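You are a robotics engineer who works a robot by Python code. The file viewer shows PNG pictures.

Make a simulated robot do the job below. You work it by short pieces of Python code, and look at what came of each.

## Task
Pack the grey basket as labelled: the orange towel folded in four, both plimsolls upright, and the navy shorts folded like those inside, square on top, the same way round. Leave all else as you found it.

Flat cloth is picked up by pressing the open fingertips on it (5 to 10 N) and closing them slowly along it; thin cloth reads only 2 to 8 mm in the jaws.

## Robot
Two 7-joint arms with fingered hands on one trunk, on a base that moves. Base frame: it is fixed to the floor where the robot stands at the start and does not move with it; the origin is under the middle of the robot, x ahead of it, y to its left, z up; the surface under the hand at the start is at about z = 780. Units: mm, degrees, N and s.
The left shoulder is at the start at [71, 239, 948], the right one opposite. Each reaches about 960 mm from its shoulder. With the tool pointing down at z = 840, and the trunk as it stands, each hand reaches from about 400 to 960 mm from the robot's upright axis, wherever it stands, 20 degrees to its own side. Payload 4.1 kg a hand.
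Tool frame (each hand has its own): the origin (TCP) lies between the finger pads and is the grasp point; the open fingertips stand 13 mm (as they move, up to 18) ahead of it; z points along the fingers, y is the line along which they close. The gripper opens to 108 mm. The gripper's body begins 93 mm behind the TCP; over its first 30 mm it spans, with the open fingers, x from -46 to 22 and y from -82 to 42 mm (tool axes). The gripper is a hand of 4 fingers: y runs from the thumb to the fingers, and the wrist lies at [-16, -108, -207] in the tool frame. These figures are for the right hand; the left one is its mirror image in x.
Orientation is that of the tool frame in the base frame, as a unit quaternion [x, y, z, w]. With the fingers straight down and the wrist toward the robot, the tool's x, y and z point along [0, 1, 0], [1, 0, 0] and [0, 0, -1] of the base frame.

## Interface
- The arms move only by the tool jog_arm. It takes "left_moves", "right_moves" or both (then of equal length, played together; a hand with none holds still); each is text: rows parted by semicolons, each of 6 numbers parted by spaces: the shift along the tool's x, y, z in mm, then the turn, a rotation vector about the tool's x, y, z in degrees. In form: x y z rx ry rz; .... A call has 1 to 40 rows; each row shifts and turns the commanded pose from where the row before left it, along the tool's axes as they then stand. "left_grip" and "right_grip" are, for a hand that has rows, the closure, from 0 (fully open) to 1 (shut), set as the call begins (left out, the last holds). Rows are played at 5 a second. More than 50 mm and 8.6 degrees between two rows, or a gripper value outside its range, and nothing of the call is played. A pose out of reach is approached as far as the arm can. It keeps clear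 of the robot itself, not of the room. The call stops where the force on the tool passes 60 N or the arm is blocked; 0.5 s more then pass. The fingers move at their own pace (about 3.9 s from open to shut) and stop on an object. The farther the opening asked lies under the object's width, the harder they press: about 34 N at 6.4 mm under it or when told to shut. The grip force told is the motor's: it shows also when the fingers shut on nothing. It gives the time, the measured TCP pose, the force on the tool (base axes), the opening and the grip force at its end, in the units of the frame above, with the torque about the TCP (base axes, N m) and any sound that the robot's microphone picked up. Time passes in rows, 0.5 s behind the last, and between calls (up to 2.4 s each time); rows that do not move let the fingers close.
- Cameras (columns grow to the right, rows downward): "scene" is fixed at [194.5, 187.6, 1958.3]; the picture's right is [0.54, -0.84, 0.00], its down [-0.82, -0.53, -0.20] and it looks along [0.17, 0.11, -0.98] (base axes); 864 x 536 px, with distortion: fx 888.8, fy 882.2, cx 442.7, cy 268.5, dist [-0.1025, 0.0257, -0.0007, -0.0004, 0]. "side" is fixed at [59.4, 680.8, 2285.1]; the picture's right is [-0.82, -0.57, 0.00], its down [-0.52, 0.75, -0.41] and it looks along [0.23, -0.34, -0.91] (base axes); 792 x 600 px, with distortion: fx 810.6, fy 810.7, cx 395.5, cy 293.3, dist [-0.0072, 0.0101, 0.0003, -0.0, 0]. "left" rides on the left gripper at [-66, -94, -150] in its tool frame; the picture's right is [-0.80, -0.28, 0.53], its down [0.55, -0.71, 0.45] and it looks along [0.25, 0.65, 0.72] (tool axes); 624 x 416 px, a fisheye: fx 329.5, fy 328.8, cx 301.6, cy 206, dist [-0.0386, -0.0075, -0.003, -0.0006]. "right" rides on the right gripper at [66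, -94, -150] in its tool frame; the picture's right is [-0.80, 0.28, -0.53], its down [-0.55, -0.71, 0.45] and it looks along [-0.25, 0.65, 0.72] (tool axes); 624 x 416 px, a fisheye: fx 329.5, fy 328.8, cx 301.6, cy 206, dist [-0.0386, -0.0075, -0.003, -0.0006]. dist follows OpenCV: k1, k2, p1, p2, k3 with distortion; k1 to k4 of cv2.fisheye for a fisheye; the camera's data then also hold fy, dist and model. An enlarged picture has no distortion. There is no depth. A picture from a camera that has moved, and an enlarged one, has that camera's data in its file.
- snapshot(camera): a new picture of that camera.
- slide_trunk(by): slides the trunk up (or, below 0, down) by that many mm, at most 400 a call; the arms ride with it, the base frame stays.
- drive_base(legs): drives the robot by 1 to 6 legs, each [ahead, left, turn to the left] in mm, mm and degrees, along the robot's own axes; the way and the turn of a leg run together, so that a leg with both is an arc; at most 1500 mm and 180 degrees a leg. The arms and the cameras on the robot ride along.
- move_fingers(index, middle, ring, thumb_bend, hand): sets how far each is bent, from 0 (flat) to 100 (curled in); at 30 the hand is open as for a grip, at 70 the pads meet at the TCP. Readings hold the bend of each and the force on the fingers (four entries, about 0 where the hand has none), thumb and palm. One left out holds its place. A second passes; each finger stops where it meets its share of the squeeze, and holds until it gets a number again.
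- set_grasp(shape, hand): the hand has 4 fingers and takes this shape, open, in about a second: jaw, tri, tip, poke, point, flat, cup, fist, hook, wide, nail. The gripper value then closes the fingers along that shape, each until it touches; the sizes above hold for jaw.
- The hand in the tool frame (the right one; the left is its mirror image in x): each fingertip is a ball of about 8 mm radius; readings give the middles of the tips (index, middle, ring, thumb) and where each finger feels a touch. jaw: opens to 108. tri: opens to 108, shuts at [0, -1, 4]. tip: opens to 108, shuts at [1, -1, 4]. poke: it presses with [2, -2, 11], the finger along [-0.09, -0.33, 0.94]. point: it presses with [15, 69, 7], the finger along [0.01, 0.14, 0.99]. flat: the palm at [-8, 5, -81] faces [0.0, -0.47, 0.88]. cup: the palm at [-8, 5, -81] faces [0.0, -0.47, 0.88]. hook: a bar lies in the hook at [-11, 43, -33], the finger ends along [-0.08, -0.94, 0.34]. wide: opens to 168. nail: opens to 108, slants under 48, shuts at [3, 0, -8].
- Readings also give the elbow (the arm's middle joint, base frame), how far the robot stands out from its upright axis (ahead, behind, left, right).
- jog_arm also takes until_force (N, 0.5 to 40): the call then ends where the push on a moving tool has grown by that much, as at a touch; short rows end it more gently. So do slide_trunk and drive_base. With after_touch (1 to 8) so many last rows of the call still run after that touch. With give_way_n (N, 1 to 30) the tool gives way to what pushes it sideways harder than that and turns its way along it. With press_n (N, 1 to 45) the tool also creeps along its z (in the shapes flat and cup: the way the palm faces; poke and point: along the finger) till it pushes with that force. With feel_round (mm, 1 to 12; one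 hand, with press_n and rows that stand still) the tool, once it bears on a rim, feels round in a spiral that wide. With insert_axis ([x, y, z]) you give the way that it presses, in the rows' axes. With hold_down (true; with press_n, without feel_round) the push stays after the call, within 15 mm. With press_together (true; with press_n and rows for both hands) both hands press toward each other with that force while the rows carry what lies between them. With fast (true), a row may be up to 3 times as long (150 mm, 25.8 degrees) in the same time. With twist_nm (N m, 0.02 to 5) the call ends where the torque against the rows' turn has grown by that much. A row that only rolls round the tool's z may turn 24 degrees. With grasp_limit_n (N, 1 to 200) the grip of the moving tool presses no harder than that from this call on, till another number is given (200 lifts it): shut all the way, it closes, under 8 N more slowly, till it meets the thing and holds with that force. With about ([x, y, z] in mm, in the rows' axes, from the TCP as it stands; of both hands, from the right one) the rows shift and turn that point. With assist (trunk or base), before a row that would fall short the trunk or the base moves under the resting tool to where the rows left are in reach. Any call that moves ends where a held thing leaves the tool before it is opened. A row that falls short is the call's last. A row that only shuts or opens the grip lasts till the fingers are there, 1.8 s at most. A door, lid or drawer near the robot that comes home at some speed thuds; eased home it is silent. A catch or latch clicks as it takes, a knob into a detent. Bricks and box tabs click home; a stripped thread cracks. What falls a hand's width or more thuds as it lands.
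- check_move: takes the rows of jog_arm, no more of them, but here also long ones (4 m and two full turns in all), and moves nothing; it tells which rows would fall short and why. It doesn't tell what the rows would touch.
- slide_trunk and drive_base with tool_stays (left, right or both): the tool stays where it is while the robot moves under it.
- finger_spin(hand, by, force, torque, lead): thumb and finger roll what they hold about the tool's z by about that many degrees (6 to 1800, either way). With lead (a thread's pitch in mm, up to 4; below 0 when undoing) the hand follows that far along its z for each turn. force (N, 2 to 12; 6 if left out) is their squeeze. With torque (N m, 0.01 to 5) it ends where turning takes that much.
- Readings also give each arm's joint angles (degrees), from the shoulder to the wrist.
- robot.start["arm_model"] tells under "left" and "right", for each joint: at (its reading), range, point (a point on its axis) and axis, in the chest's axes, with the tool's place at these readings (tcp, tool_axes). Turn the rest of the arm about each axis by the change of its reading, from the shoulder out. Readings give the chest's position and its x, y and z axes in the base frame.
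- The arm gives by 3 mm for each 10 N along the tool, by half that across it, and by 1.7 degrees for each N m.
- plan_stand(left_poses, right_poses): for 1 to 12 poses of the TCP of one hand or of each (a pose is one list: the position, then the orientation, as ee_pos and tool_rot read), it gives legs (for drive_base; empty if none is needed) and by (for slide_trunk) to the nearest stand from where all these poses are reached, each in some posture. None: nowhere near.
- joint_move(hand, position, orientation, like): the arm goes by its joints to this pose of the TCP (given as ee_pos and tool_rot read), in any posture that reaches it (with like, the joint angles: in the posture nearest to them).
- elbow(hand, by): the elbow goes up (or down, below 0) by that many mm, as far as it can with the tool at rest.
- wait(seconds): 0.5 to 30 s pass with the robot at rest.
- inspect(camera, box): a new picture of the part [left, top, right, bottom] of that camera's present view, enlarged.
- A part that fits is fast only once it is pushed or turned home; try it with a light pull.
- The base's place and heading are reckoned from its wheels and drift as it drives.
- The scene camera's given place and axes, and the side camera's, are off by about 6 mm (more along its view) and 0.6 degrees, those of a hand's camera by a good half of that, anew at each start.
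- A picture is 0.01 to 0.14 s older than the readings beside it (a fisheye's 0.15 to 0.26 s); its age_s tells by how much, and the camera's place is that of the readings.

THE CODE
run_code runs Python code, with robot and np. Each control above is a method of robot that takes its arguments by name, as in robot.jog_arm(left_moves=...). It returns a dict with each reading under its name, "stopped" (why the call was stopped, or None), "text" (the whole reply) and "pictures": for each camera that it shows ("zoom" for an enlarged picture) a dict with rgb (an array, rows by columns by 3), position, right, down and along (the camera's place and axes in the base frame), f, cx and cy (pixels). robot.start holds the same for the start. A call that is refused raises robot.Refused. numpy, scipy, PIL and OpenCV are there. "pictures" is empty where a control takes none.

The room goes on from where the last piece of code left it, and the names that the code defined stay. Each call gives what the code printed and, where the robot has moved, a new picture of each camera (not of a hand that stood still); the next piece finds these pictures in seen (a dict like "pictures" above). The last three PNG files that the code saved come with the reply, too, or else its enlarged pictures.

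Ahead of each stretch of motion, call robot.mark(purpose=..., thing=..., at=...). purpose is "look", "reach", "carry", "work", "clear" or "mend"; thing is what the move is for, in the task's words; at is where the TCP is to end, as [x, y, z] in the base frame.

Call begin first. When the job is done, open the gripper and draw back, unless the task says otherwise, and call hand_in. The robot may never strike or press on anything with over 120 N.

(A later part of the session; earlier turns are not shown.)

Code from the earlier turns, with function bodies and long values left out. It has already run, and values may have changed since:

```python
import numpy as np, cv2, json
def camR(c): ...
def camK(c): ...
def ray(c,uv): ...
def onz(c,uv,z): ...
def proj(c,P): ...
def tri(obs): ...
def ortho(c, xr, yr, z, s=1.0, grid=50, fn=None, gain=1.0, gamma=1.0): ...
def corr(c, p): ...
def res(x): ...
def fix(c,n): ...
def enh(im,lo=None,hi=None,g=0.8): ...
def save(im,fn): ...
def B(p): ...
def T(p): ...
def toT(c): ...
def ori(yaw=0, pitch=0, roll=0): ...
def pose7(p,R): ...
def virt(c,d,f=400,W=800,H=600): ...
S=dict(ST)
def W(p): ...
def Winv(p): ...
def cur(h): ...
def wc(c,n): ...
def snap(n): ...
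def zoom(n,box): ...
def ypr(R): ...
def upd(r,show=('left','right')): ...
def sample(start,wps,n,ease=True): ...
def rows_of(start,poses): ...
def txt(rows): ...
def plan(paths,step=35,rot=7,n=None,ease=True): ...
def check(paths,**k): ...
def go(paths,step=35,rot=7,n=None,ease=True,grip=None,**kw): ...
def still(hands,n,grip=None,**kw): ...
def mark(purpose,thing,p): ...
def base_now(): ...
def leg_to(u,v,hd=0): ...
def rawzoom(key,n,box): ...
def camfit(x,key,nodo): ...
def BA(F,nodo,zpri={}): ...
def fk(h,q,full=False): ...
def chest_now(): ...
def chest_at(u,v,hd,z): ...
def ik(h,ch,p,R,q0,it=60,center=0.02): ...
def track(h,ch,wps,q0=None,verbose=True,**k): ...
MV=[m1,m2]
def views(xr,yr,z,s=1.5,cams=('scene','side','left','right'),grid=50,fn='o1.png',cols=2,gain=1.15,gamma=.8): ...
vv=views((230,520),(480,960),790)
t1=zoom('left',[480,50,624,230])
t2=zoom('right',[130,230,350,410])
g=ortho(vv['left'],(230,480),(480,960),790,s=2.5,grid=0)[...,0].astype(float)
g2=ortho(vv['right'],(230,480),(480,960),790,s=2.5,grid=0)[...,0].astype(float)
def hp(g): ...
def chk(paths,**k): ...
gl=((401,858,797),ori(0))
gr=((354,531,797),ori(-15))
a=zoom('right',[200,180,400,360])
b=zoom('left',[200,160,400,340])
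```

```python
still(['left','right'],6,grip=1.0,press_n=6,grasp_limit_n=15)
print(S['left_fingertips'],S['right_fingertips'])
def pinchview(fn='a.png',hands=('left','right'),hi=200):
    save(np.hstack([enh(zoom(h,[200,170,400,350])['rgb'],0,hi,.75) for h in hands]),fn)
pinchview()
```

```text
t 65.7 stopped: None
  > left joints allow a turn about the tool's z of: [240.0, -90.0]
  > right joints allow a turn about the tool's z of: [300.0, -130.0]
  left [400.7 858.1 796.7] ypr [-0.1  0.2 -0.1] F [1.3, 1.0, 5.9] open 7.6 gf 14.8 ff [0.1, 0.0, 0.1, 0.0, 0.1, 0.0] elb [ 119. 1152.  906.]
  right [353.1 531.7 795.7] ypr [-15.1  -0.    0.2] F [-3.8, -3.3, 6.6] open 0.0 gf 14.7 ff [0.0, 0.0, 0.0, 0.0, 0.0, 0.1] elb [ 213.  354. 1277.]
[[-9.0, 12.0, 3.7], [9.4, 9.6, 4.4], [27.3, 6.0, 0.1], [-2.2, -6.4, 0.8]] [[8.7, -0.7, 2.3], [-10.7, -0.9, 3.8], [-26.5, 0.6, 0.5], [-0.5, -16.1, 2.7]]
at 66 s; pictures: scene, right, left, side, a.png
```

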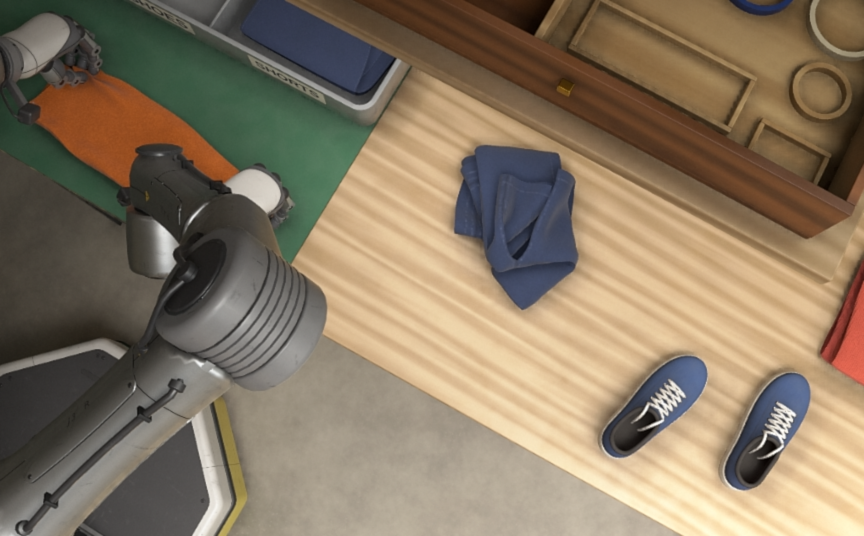

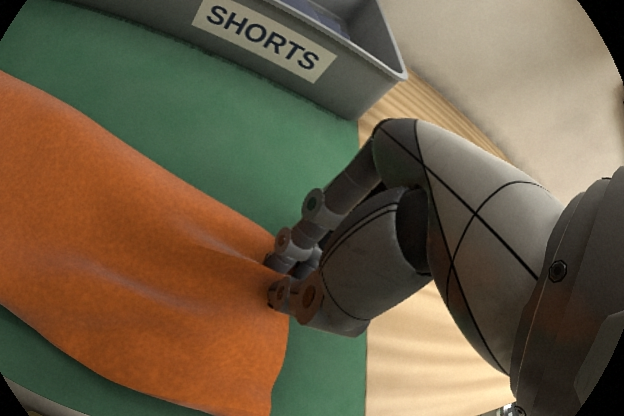

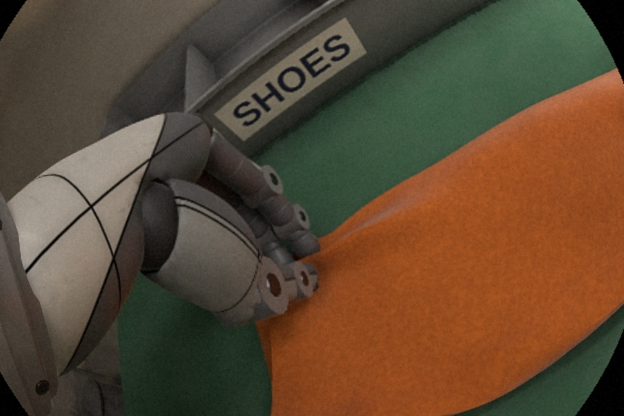

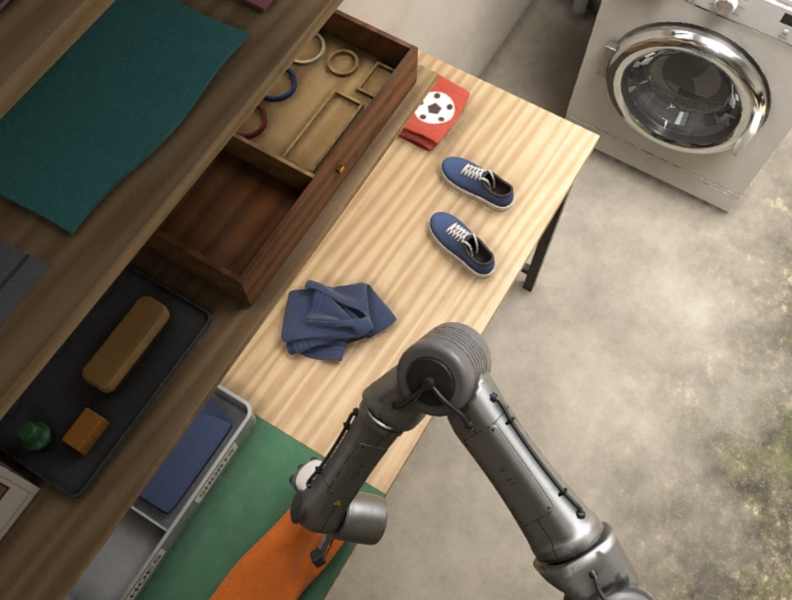

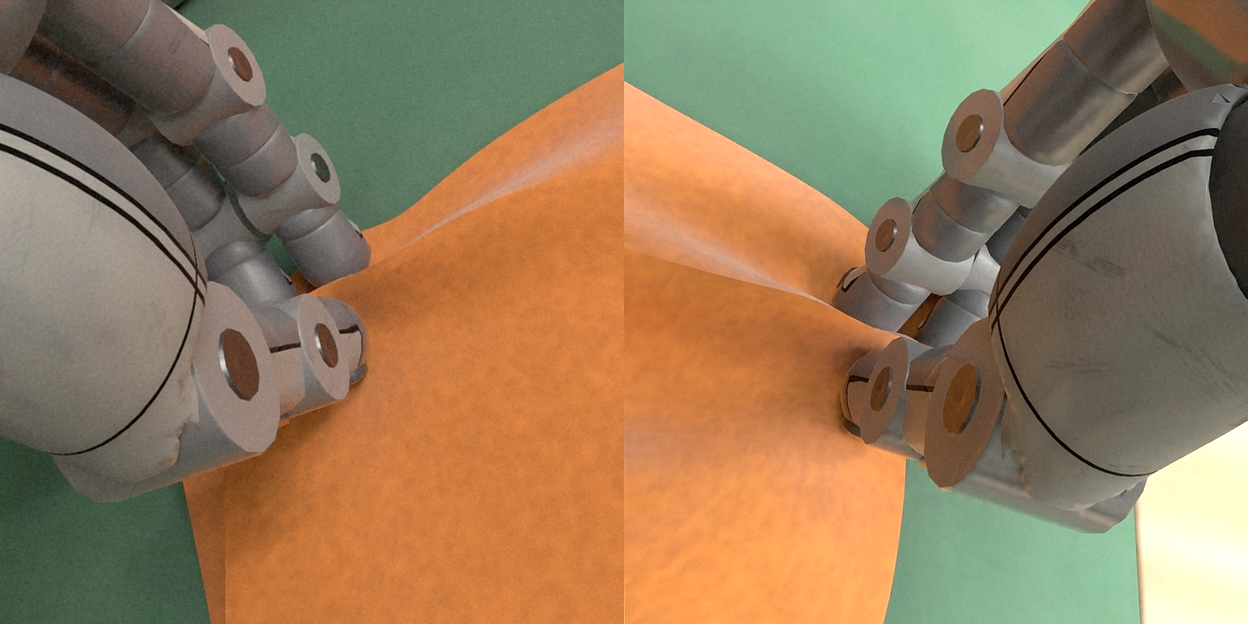

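```python
mark('mend','orange towel',(385,866,870))
go({'left':[((399,858,825),ori()),((380,866,870),ori())],'right':[((353,531,825),ori(-14)),((358,536,870),ori(-7))]},step=9)
print(S['left_fingertips'],S['right_fingertips'])
pinchview()
```

```text
t 68.4 stopped: None
  > left joints allow a turn about the tool's z of: [250.0, -20.0]
  > right joints allow a turn about the tool's z of: [310.0, -50.0]
  left [380.6 866.  867.7] ypr [-0.1 -0.2  0.4] F [-1.1, -0.1, 0.4] open 7.0 gf 15.4 ff [0.0, 0.0, 0.1, 0.1, 0.1, 0.1] elb [ 135. 1159.  931.]
  right [358.7 536.3 867.3] ypr [-7.1  0.2  0. ] F [0.2, -3.4, -0.6] open 0.0 gf 14.9 ff [0.0, 0.0, 0.0, 0.0, 0.0, 0.0] elb [ 176.  324. 1326.]
[[-8.5, 10.5, 4.4], [9.4, 9.6, 4.4], [26.8, 5.3, 1.4], [-2.2, -6.4, 0.8]] [[9.9, 0.0, 2.5], [-9.7, 0.1, 3.8], [-26.5, 0.6, 0.5], [-0.8, -15.2, 2.7]]
at 69 s; pictures: scene, right, left, side, a.png
```

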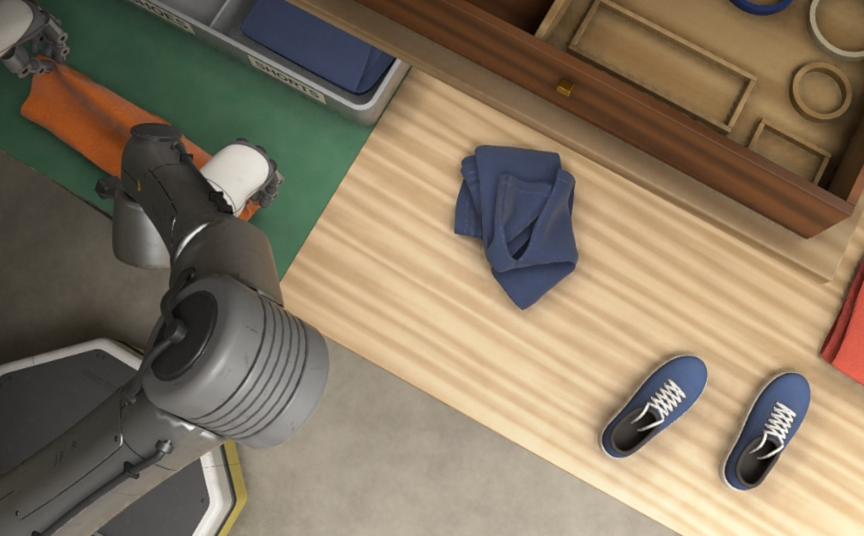

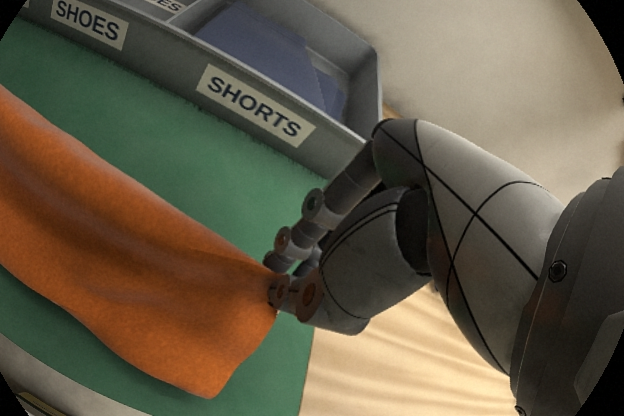

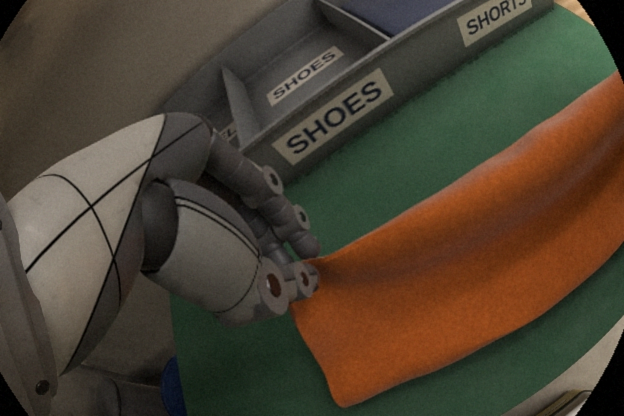

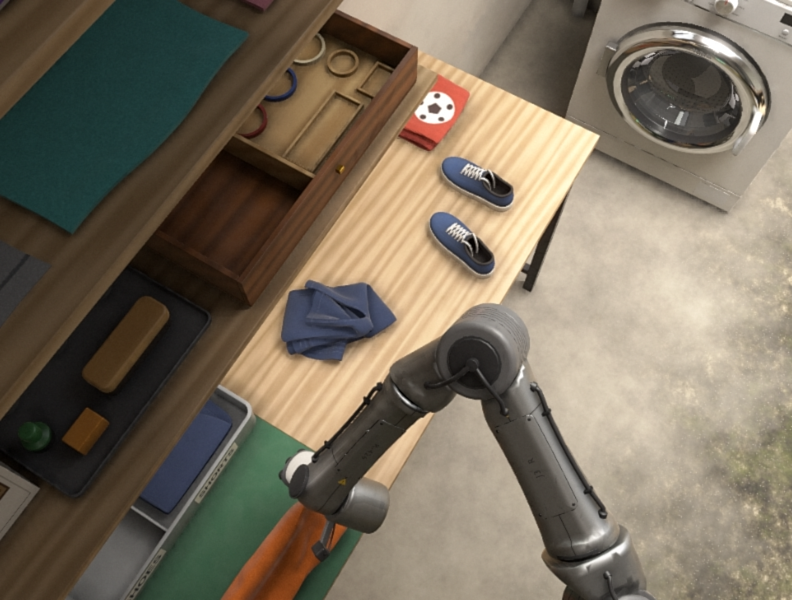

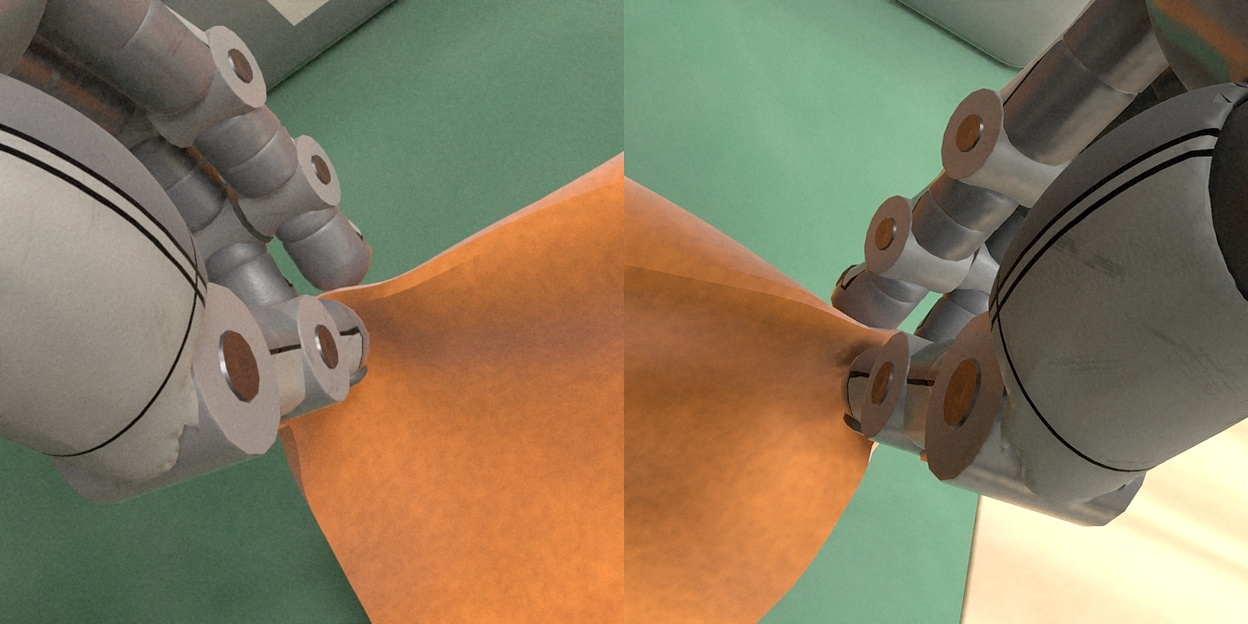

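```python
mark('mend','orange towel',(450,880,1035))
go({'left':[((375,874,930),ori()),((410,880,1005),ori()),((450,880,1035),ori())],'right':[((378,541,930),ori(-2)),((420,546,1005),ori()),((460,546,1035),ori())]},step=16)
t1=zoom('left',[220,100,624,416]); t2=zoom('right',[0,100,380,416])
save(np.hstack([enh(t1['rgb'],0,200,.7),enh(t2['rgb'],0,200,.7)]),'c.png')
```

```text
t 72.6 stopped: None
  > left joints allow a turn about the tool's z of: [220.0, -140.0]
  > right joints allow a turn about the tool's z of: [160.0, -30.0]
  left [ 448.6  880.5 1035.4] ypr [-0.1 -0.  -0.2] F [-0.2, -0.2, 0.9] open 7.0 gf 14.7 ff [0.0, 0.1, 0.1, 0.0, 0.0, 0.0] elb [ 197. 1167. 1085.]
  right [ 459.5  546.1 1035.2] ypr [-0.1 -0.1 -0.1] F [0.8, -1.9, -1.3] open 0.0 gf 14.9 ff [0.0, 0.0, 0.0, 0.1, 0.0, 0.1] elb [ 135.  308. 1371.]
at 73 s; pictures: scene, right, left, side, c.png
```

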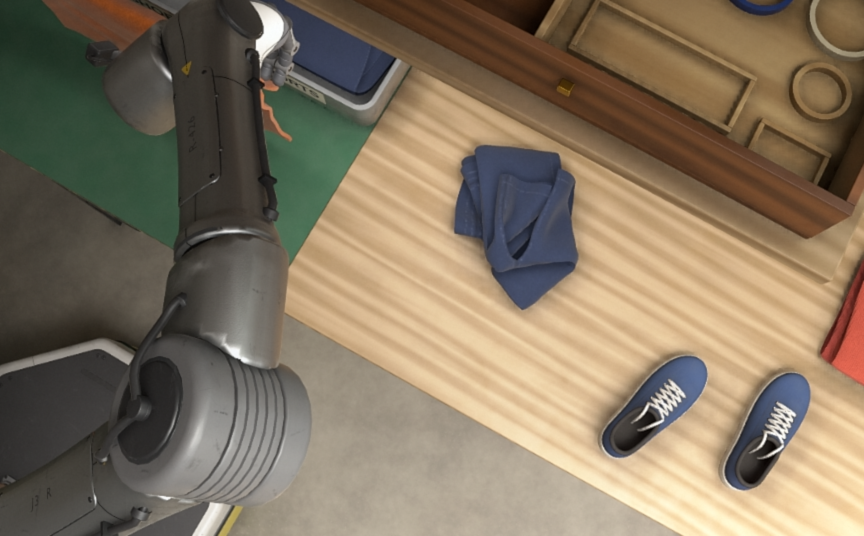

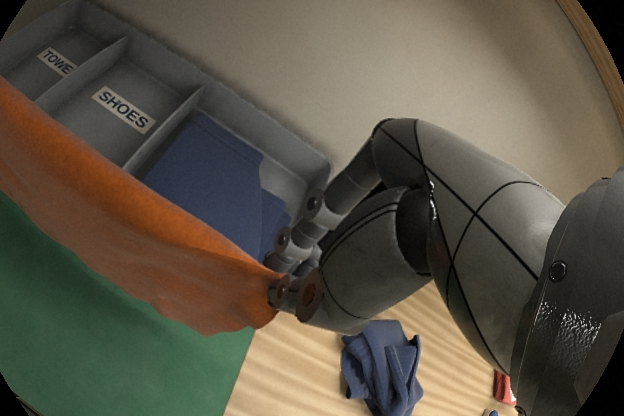

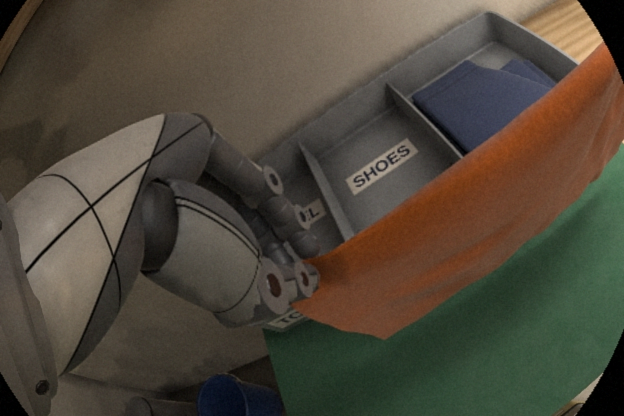

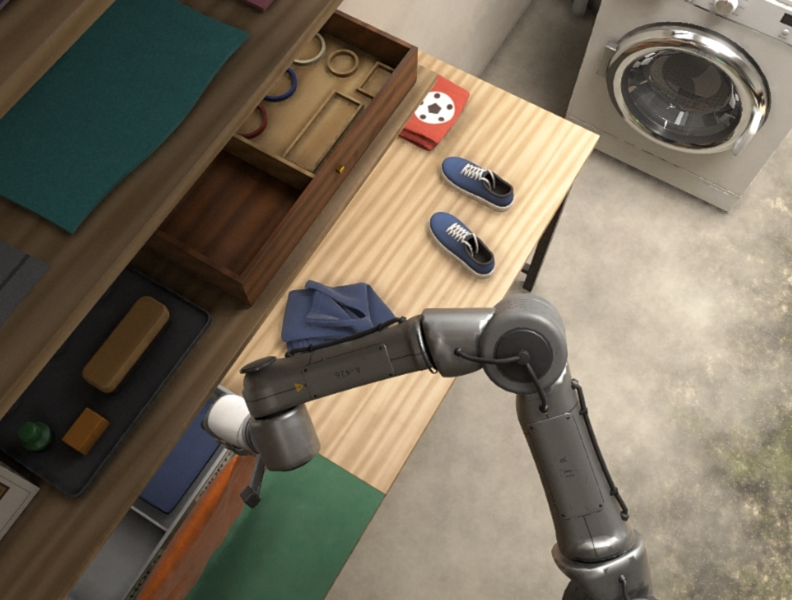

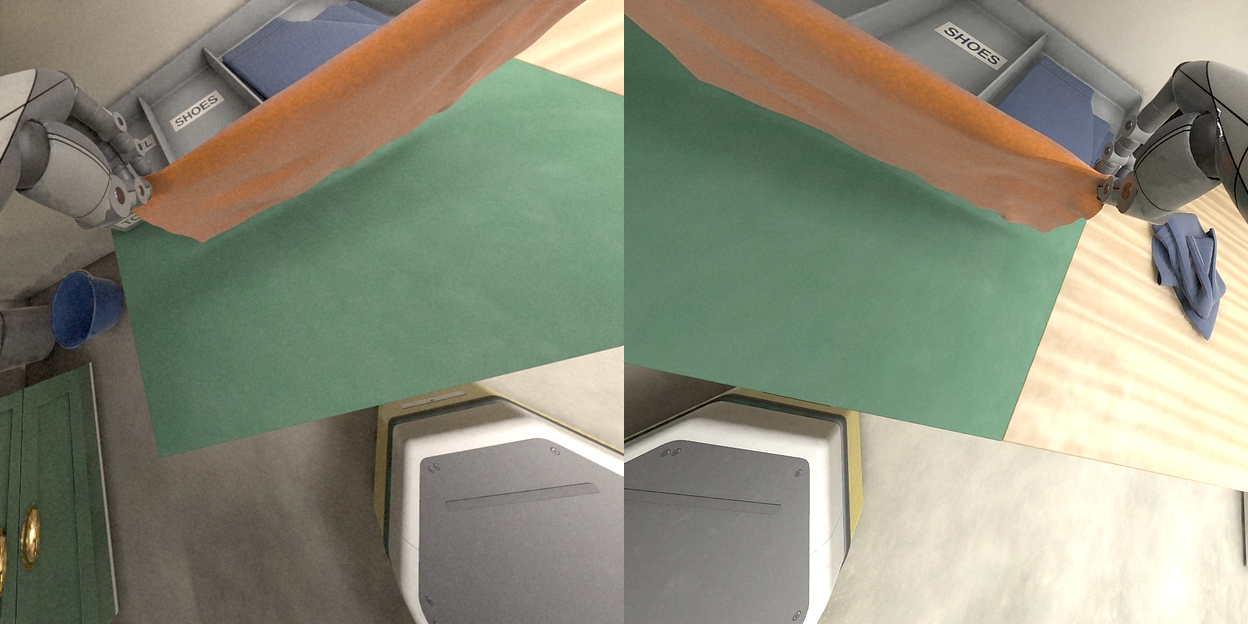

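```python
sc=zoom('scene',[230,70,330,160]); sc2=zoom('scene',[20,0,160,70])
print(tri([(t1,(203,241)),(t2,(75,77))]))
print(tri([(snap('scene'),(290,141)),(t2,(416,232))]), tri([(snap('scene'),(42,2)),(t1,(203,241))]))
m3=zoom('left',[400,30,580,170]); m4=zoom('right',[135,95,305,270]); MV+= [m3,m4]
save(np.hstack([enh(m3['rgb'],10,130,.9),enh(m4['rgb'],10,130,.9)]),'a.png')
a=ortho(m3,(530,790),(450,740),818,s=2.4); b=ortho(m4,(530,790),(450,740),818,s=2.4)
save(enh(np.hstack([a,b]),10,140,.9),'b.png')
```

```text
(array([434.2, 903.2, 834.9]), [2.6, 2.6])
(array([444.5, 538.3, 829.7]), [4.4, 4.4]) (array([420.9, 877.7, 940.9]), [8.7, 8.7])
at 76 s; pictures: a.png, b.png
```

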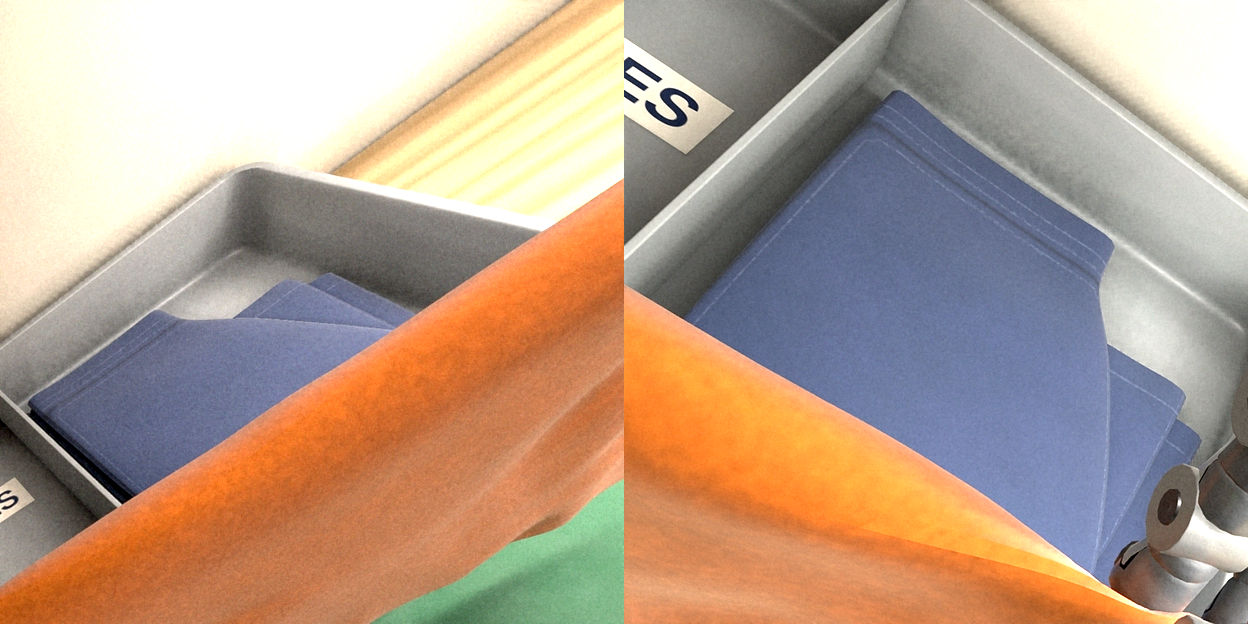

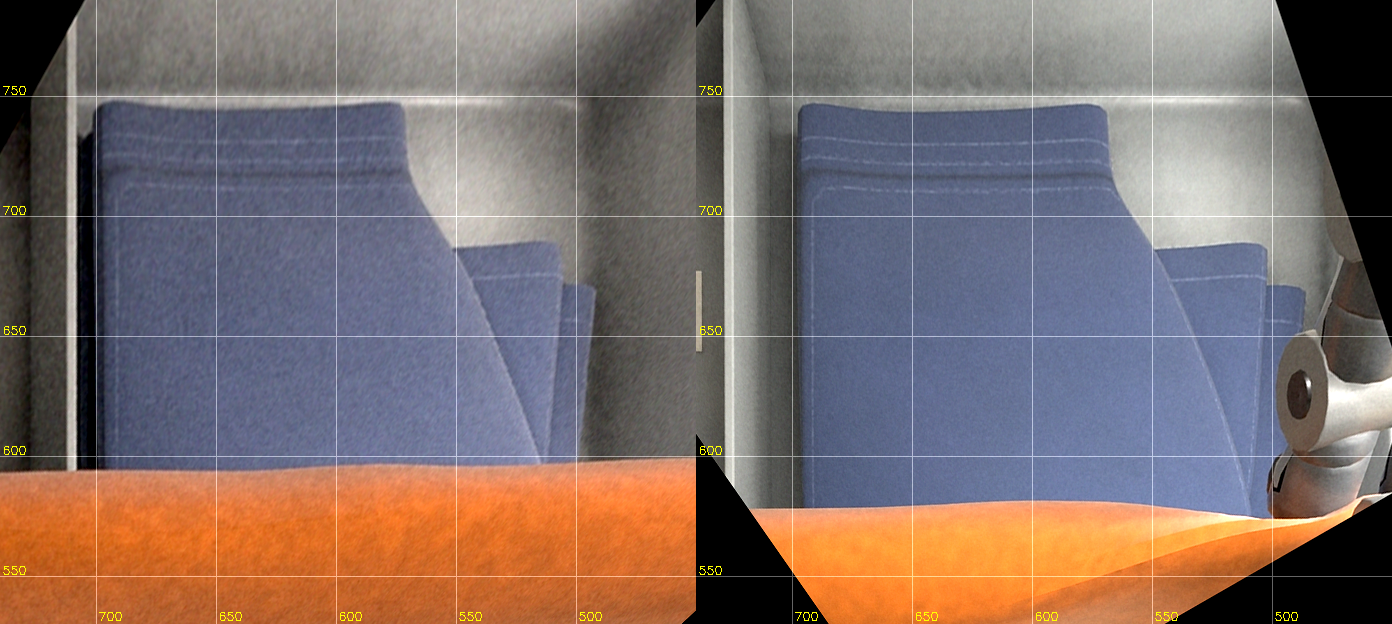

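```python
mark('work','orange towel',(345,880,880))
def both(wps,dl=(0,167),dr=(10,-167),vc=713):
    return {'left':[((u+dl[0],vc+dl[1],z),ori(0,p)) for u,z,p in wps],'right':[((u+dr[0],vc+dr[1],z),ori(0,p)) for u,z,p in wps]}
go(both([(470,1003,0),(455,982,0),(425,957,0),(388,922,0),(345,882,0)]),step=13)
vv=views((280,540),(480,960),787)
```

```text
t 80.9 stopped: None
  > left joints allow a turn about the tool's z of: [260.0, -70.0]
  > right joints allow a turn about the tool's z of: [310.0, -40.0]
  left [345.6 880.2 881.3] ypr [-0.1  0.1 -0.1] F [1.6, 0.4, 2.3] open 7.0 gf 15.0 ff [0.1, 0.1, 0.0, 0.0, 0.0, 0.1] elb [ 132. 1203.  981.]
  right [355.2 546.2 881.8] ypr [ 0.4 -0.1 -0.1] F [0.8, -2.0, -1.2] open 0.0 gf 14.6 ff [0.1, 0.0, 0.1, 0.0, 0.1, 0.1] elb [ 165.  308. 1327.]
at 81 s; pictures: scene, right, left, side, o1.png
```

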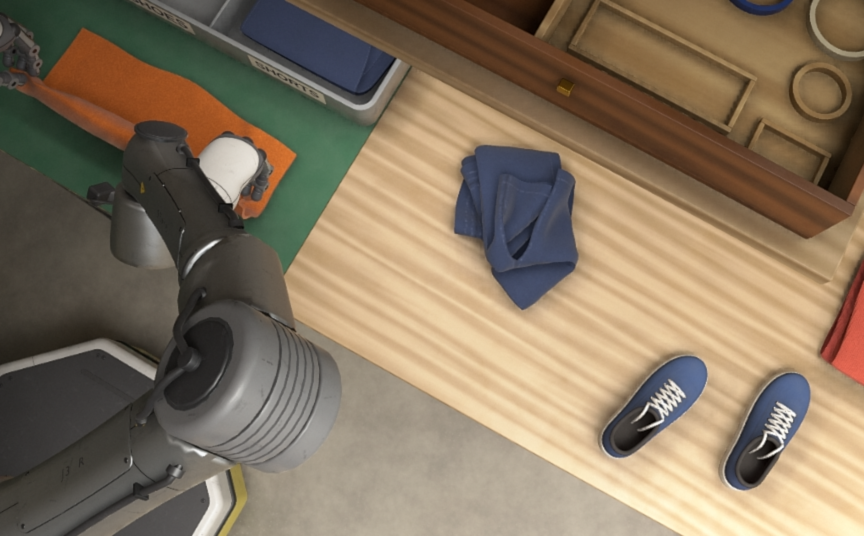

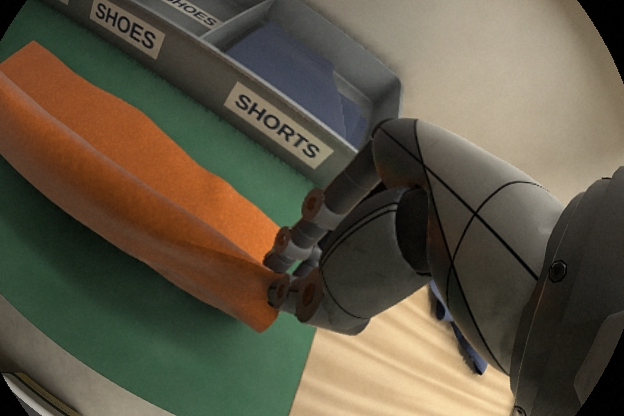

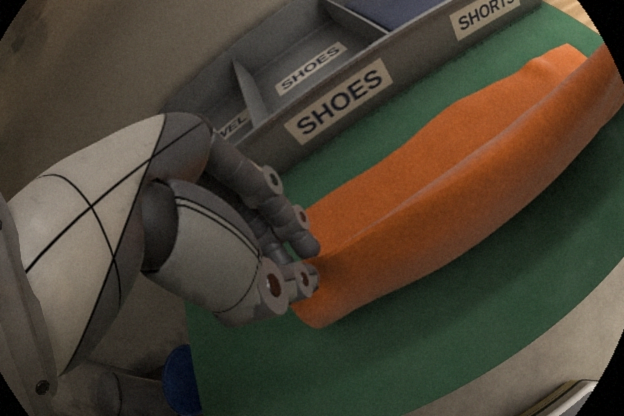

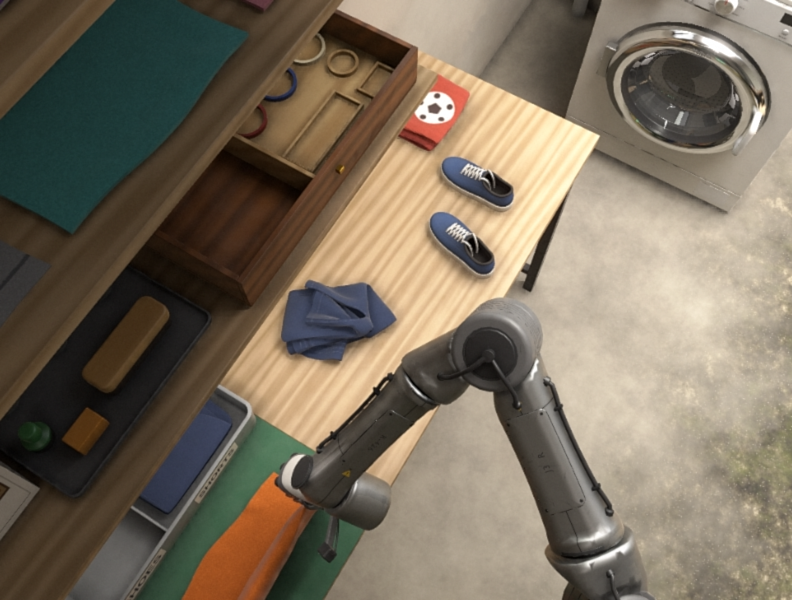

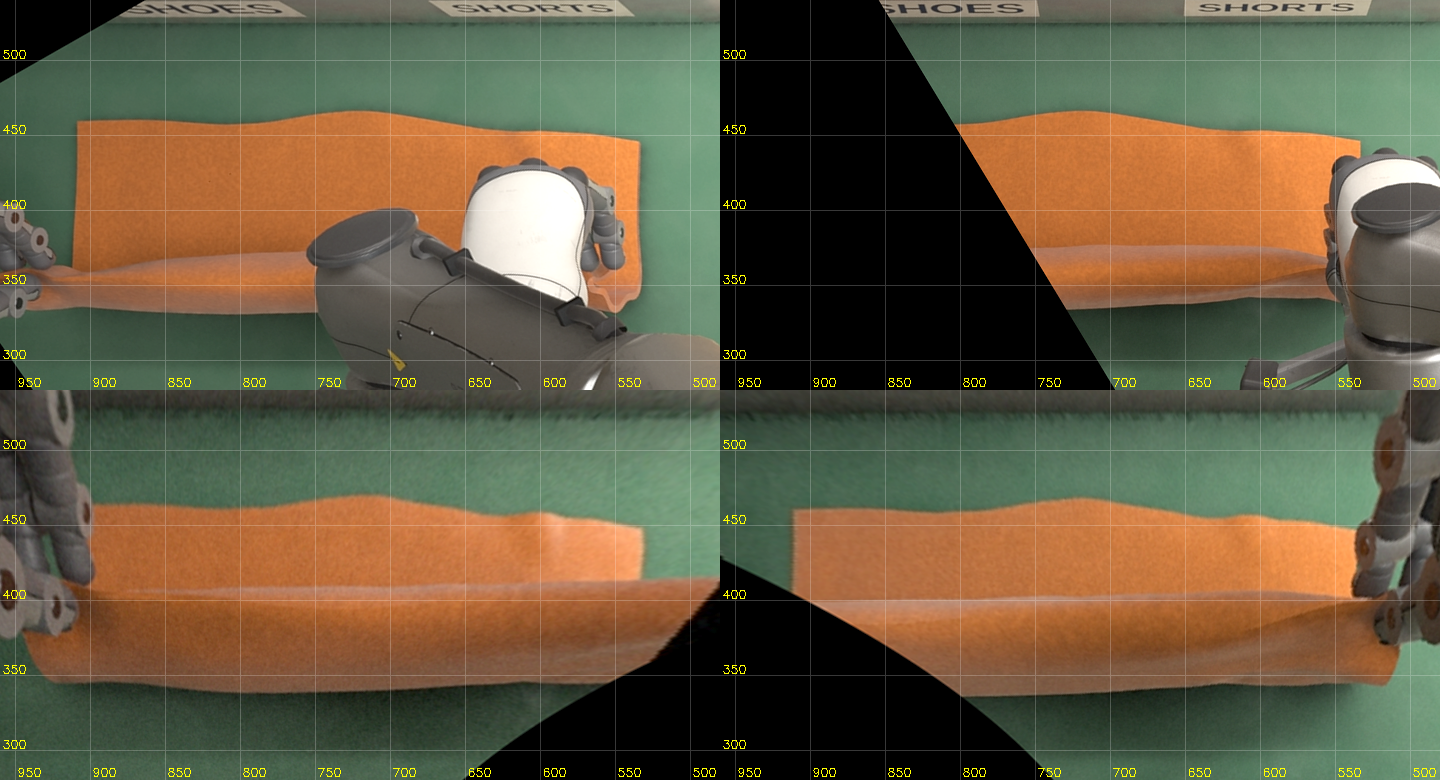

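```python
mark('work','orange towel',(411,886,804))
go({'left':[((380,884,870),ori(0,10)),((412,886,846),ori(0,22)),((423,886,826),ori(0,22)),((411,886,806),ori(0,10))],
    'right':[((386,550,870),ori(0,10)),((412,552,846),ori(0,22)),((421,552,826),ori(0,22)),((408,552,806),ori(0,10))]},step=11)
vv=views((280,540),(480,960),790); pinchview()
```

```text
t 86.7 stopped: None
  > left joints allow a turn about the tool's z of: [260.0, -40.0]
  > right joints allow a turn about the tool's z of: [300.0, -120.0]
  left [411.3 885.7 806.6] ypr [ 0.4 10.4  0. ] F [-0.5, 0.3, 2.0] open 6.7 gf 15.4 ff [0.1, 0.0, 0.0, 0.1, 0.1, 0.0] elb [ 110. 1199.  944.]
  right [408.6 551.6 806.8] ypr [-0.3 10.3 -0.2] F [1.4, -2.9, 0.1] open 0.0 gf 15.0 ff [0.0, 0.0, 0.1, 0.0, 0.0, 0.0] elb [ 211.  329. 1251.]
at 87 s; pictures: scene, right, left, side, o1.png, a.png
```

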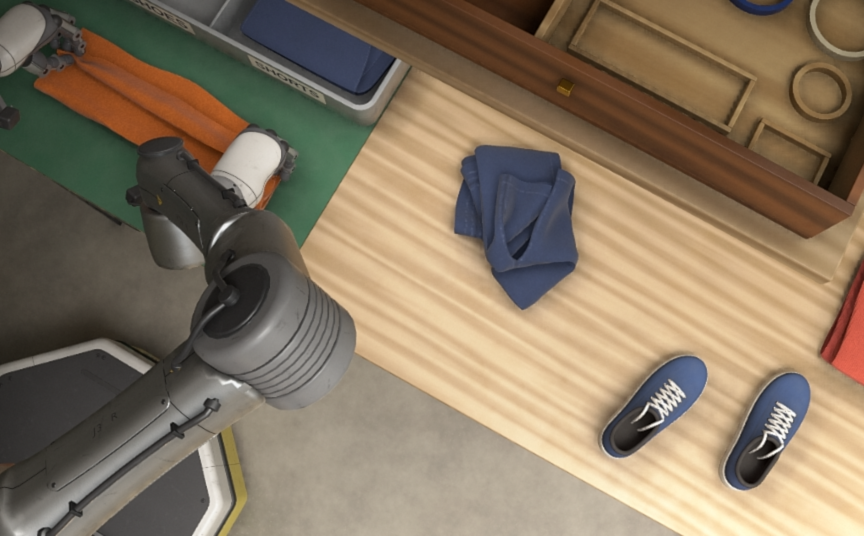

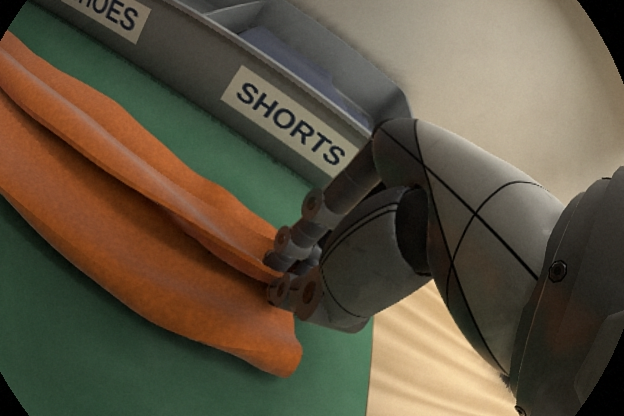

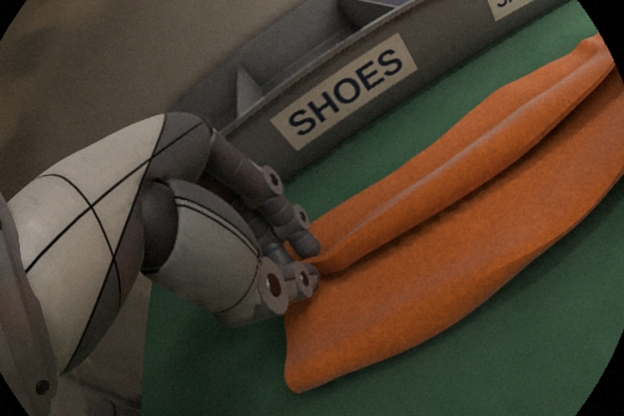

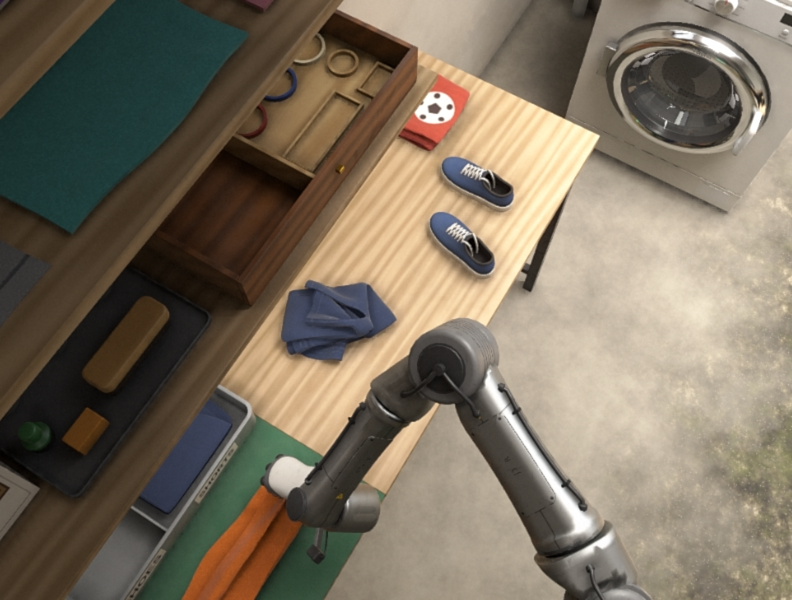

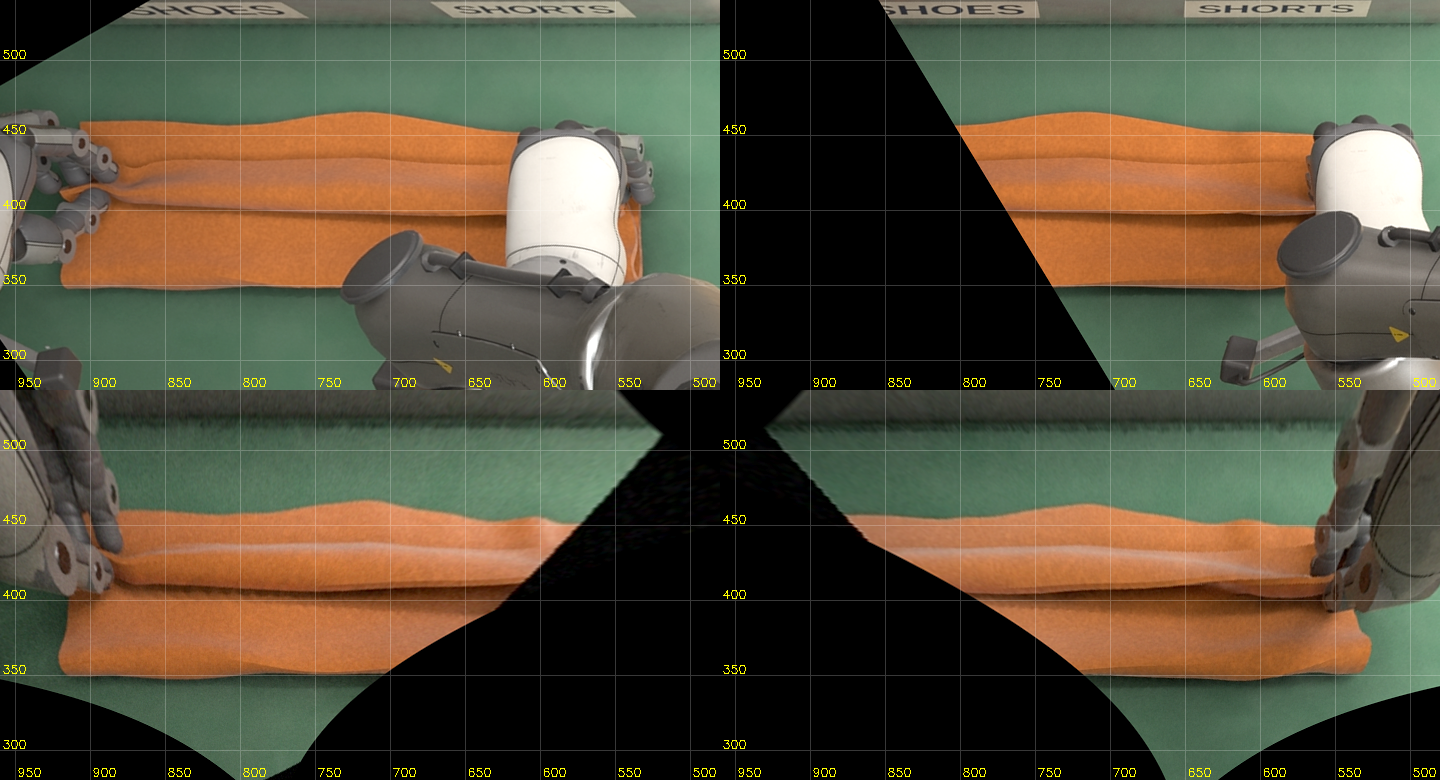

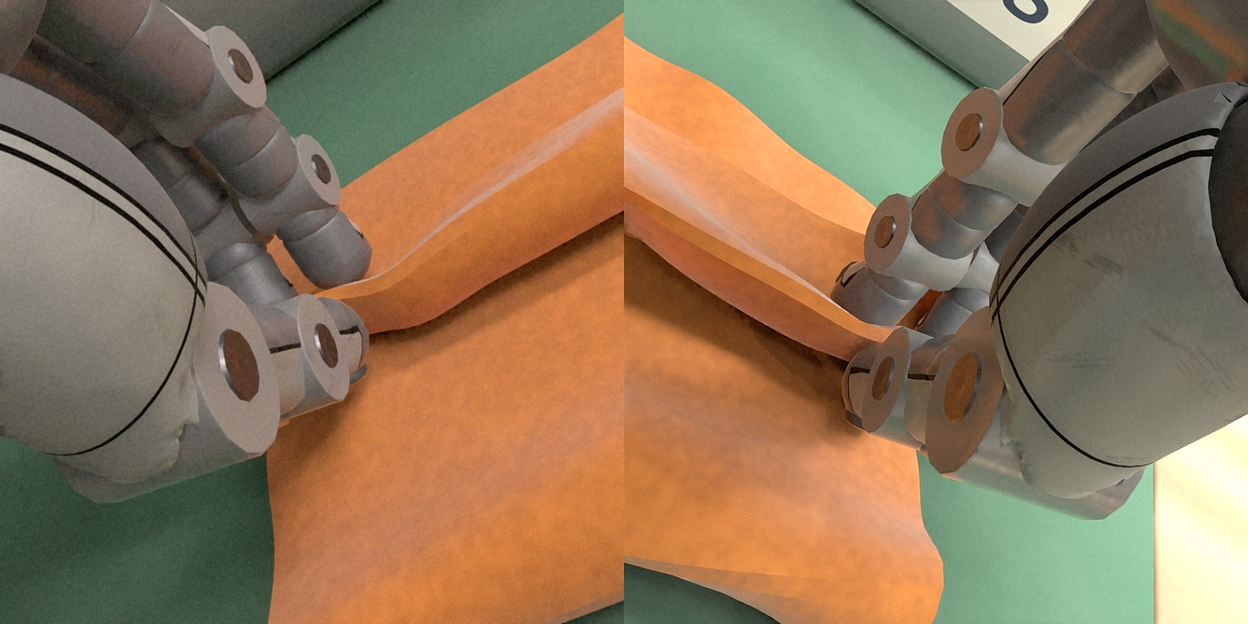

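```python
mark('work','orange towel',(412,886,801))
go({'left':[((412,886,803),ori(0,-2))],'right':[((410,552,803),ori(0,-2))]},n=3)
still(['left','right'],4,press_n=3.5)
for h in('left','right'):
    upd(robot.move_fingers(index=45,middle=45,ring=45,hand=h),(h,)); print(S[h+'_fingertips'])
vv=views((280,540),(480,960),790); pinchview()
```

```text
t 88.0 stopped: None
  > left joints allow a turn about the tool's z of: [240.0, -90.0]
  > right joints allow a turn about the tool's z of: [320.0, -120.0]
  left [411.9 886.4 803.5] ypr [ 0.  -2.3  0.1] F [1.0, -0.3, 2.9] open 5.0 gf 15.0 ff [0.0, 0.0, 0.0, 0.1, 0.1, 0.1] elb [ 134. 1190.  965.]
  right [410.3 552.3 803.3] ypr [ 0.  -2.4 -0. ] F [0.4, -2.9, 2.5] open 0.0 gf 15.0 ff [0.0, 0.0, 0.1, 0.1, 0.0, 0.0] elb [ 212.  348. 1275.]
t 89.3 stopped: None
  > left joints allow a turn about the tool's z of: [240.0, -90.0]
  > right joints allow a turn about the tool's z of: [320.0, -120.0]
  left [412.2 886.3 803.1] ypr [ 0.  -2.3  0.1] F [0.5, 0.2, 3.7] open 4.5 gf 14.7 ff [0.0, 0.0, 0.0, 0.0, 0.1, 0.1] elb [ 134. 1190.  964.]
  right [410.2 552.3 803.3] ypr [ 0.  -2.4 -0. ] F [0.9, -2.7, 2.8] open 0.0 gf 15.2 ff [0.1, 0.0, 0.1, 0.1, 0.0, 0.0] elb [ 212.  348. 1275.]
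t 90.6 stopped: None
  left [411.8 886.2 801.8] ypr [-0.  -2.3  0.1] F [-0.3, 0.2, 0.6] open 7.8 gf 0.0 ff [0.1, 0.0, 0.1, 0.0, 0.0, 0.1] elb [ 133. 1190.  964.]
[[-8.0, 29.6, 5.1], [9.8, 29.0, 4.2], [27.1, 21.2, 0.3], [-4.9, 9.2, -5.1]]
t 92.0 stopped: None
  right [408.8 552.8 802.7] ypr [ 0.1 -2.4  0.1] F [-3.1, -1.1, 3.5] open 4.8 gf 0.0 ff [0.1, 0.0, 0.0, 0.0, 0.0, 0.0] elb [ 212.  348. 1275.]
[[7.3, 18.1, 7.8], [-10.5, 20.2, 4.2], [-27.2, 13.5, 0.7], [4.1, 1.8, -1.7]]
at 93 s; pictures: scene, right, left, side, o1.png, a.png
```

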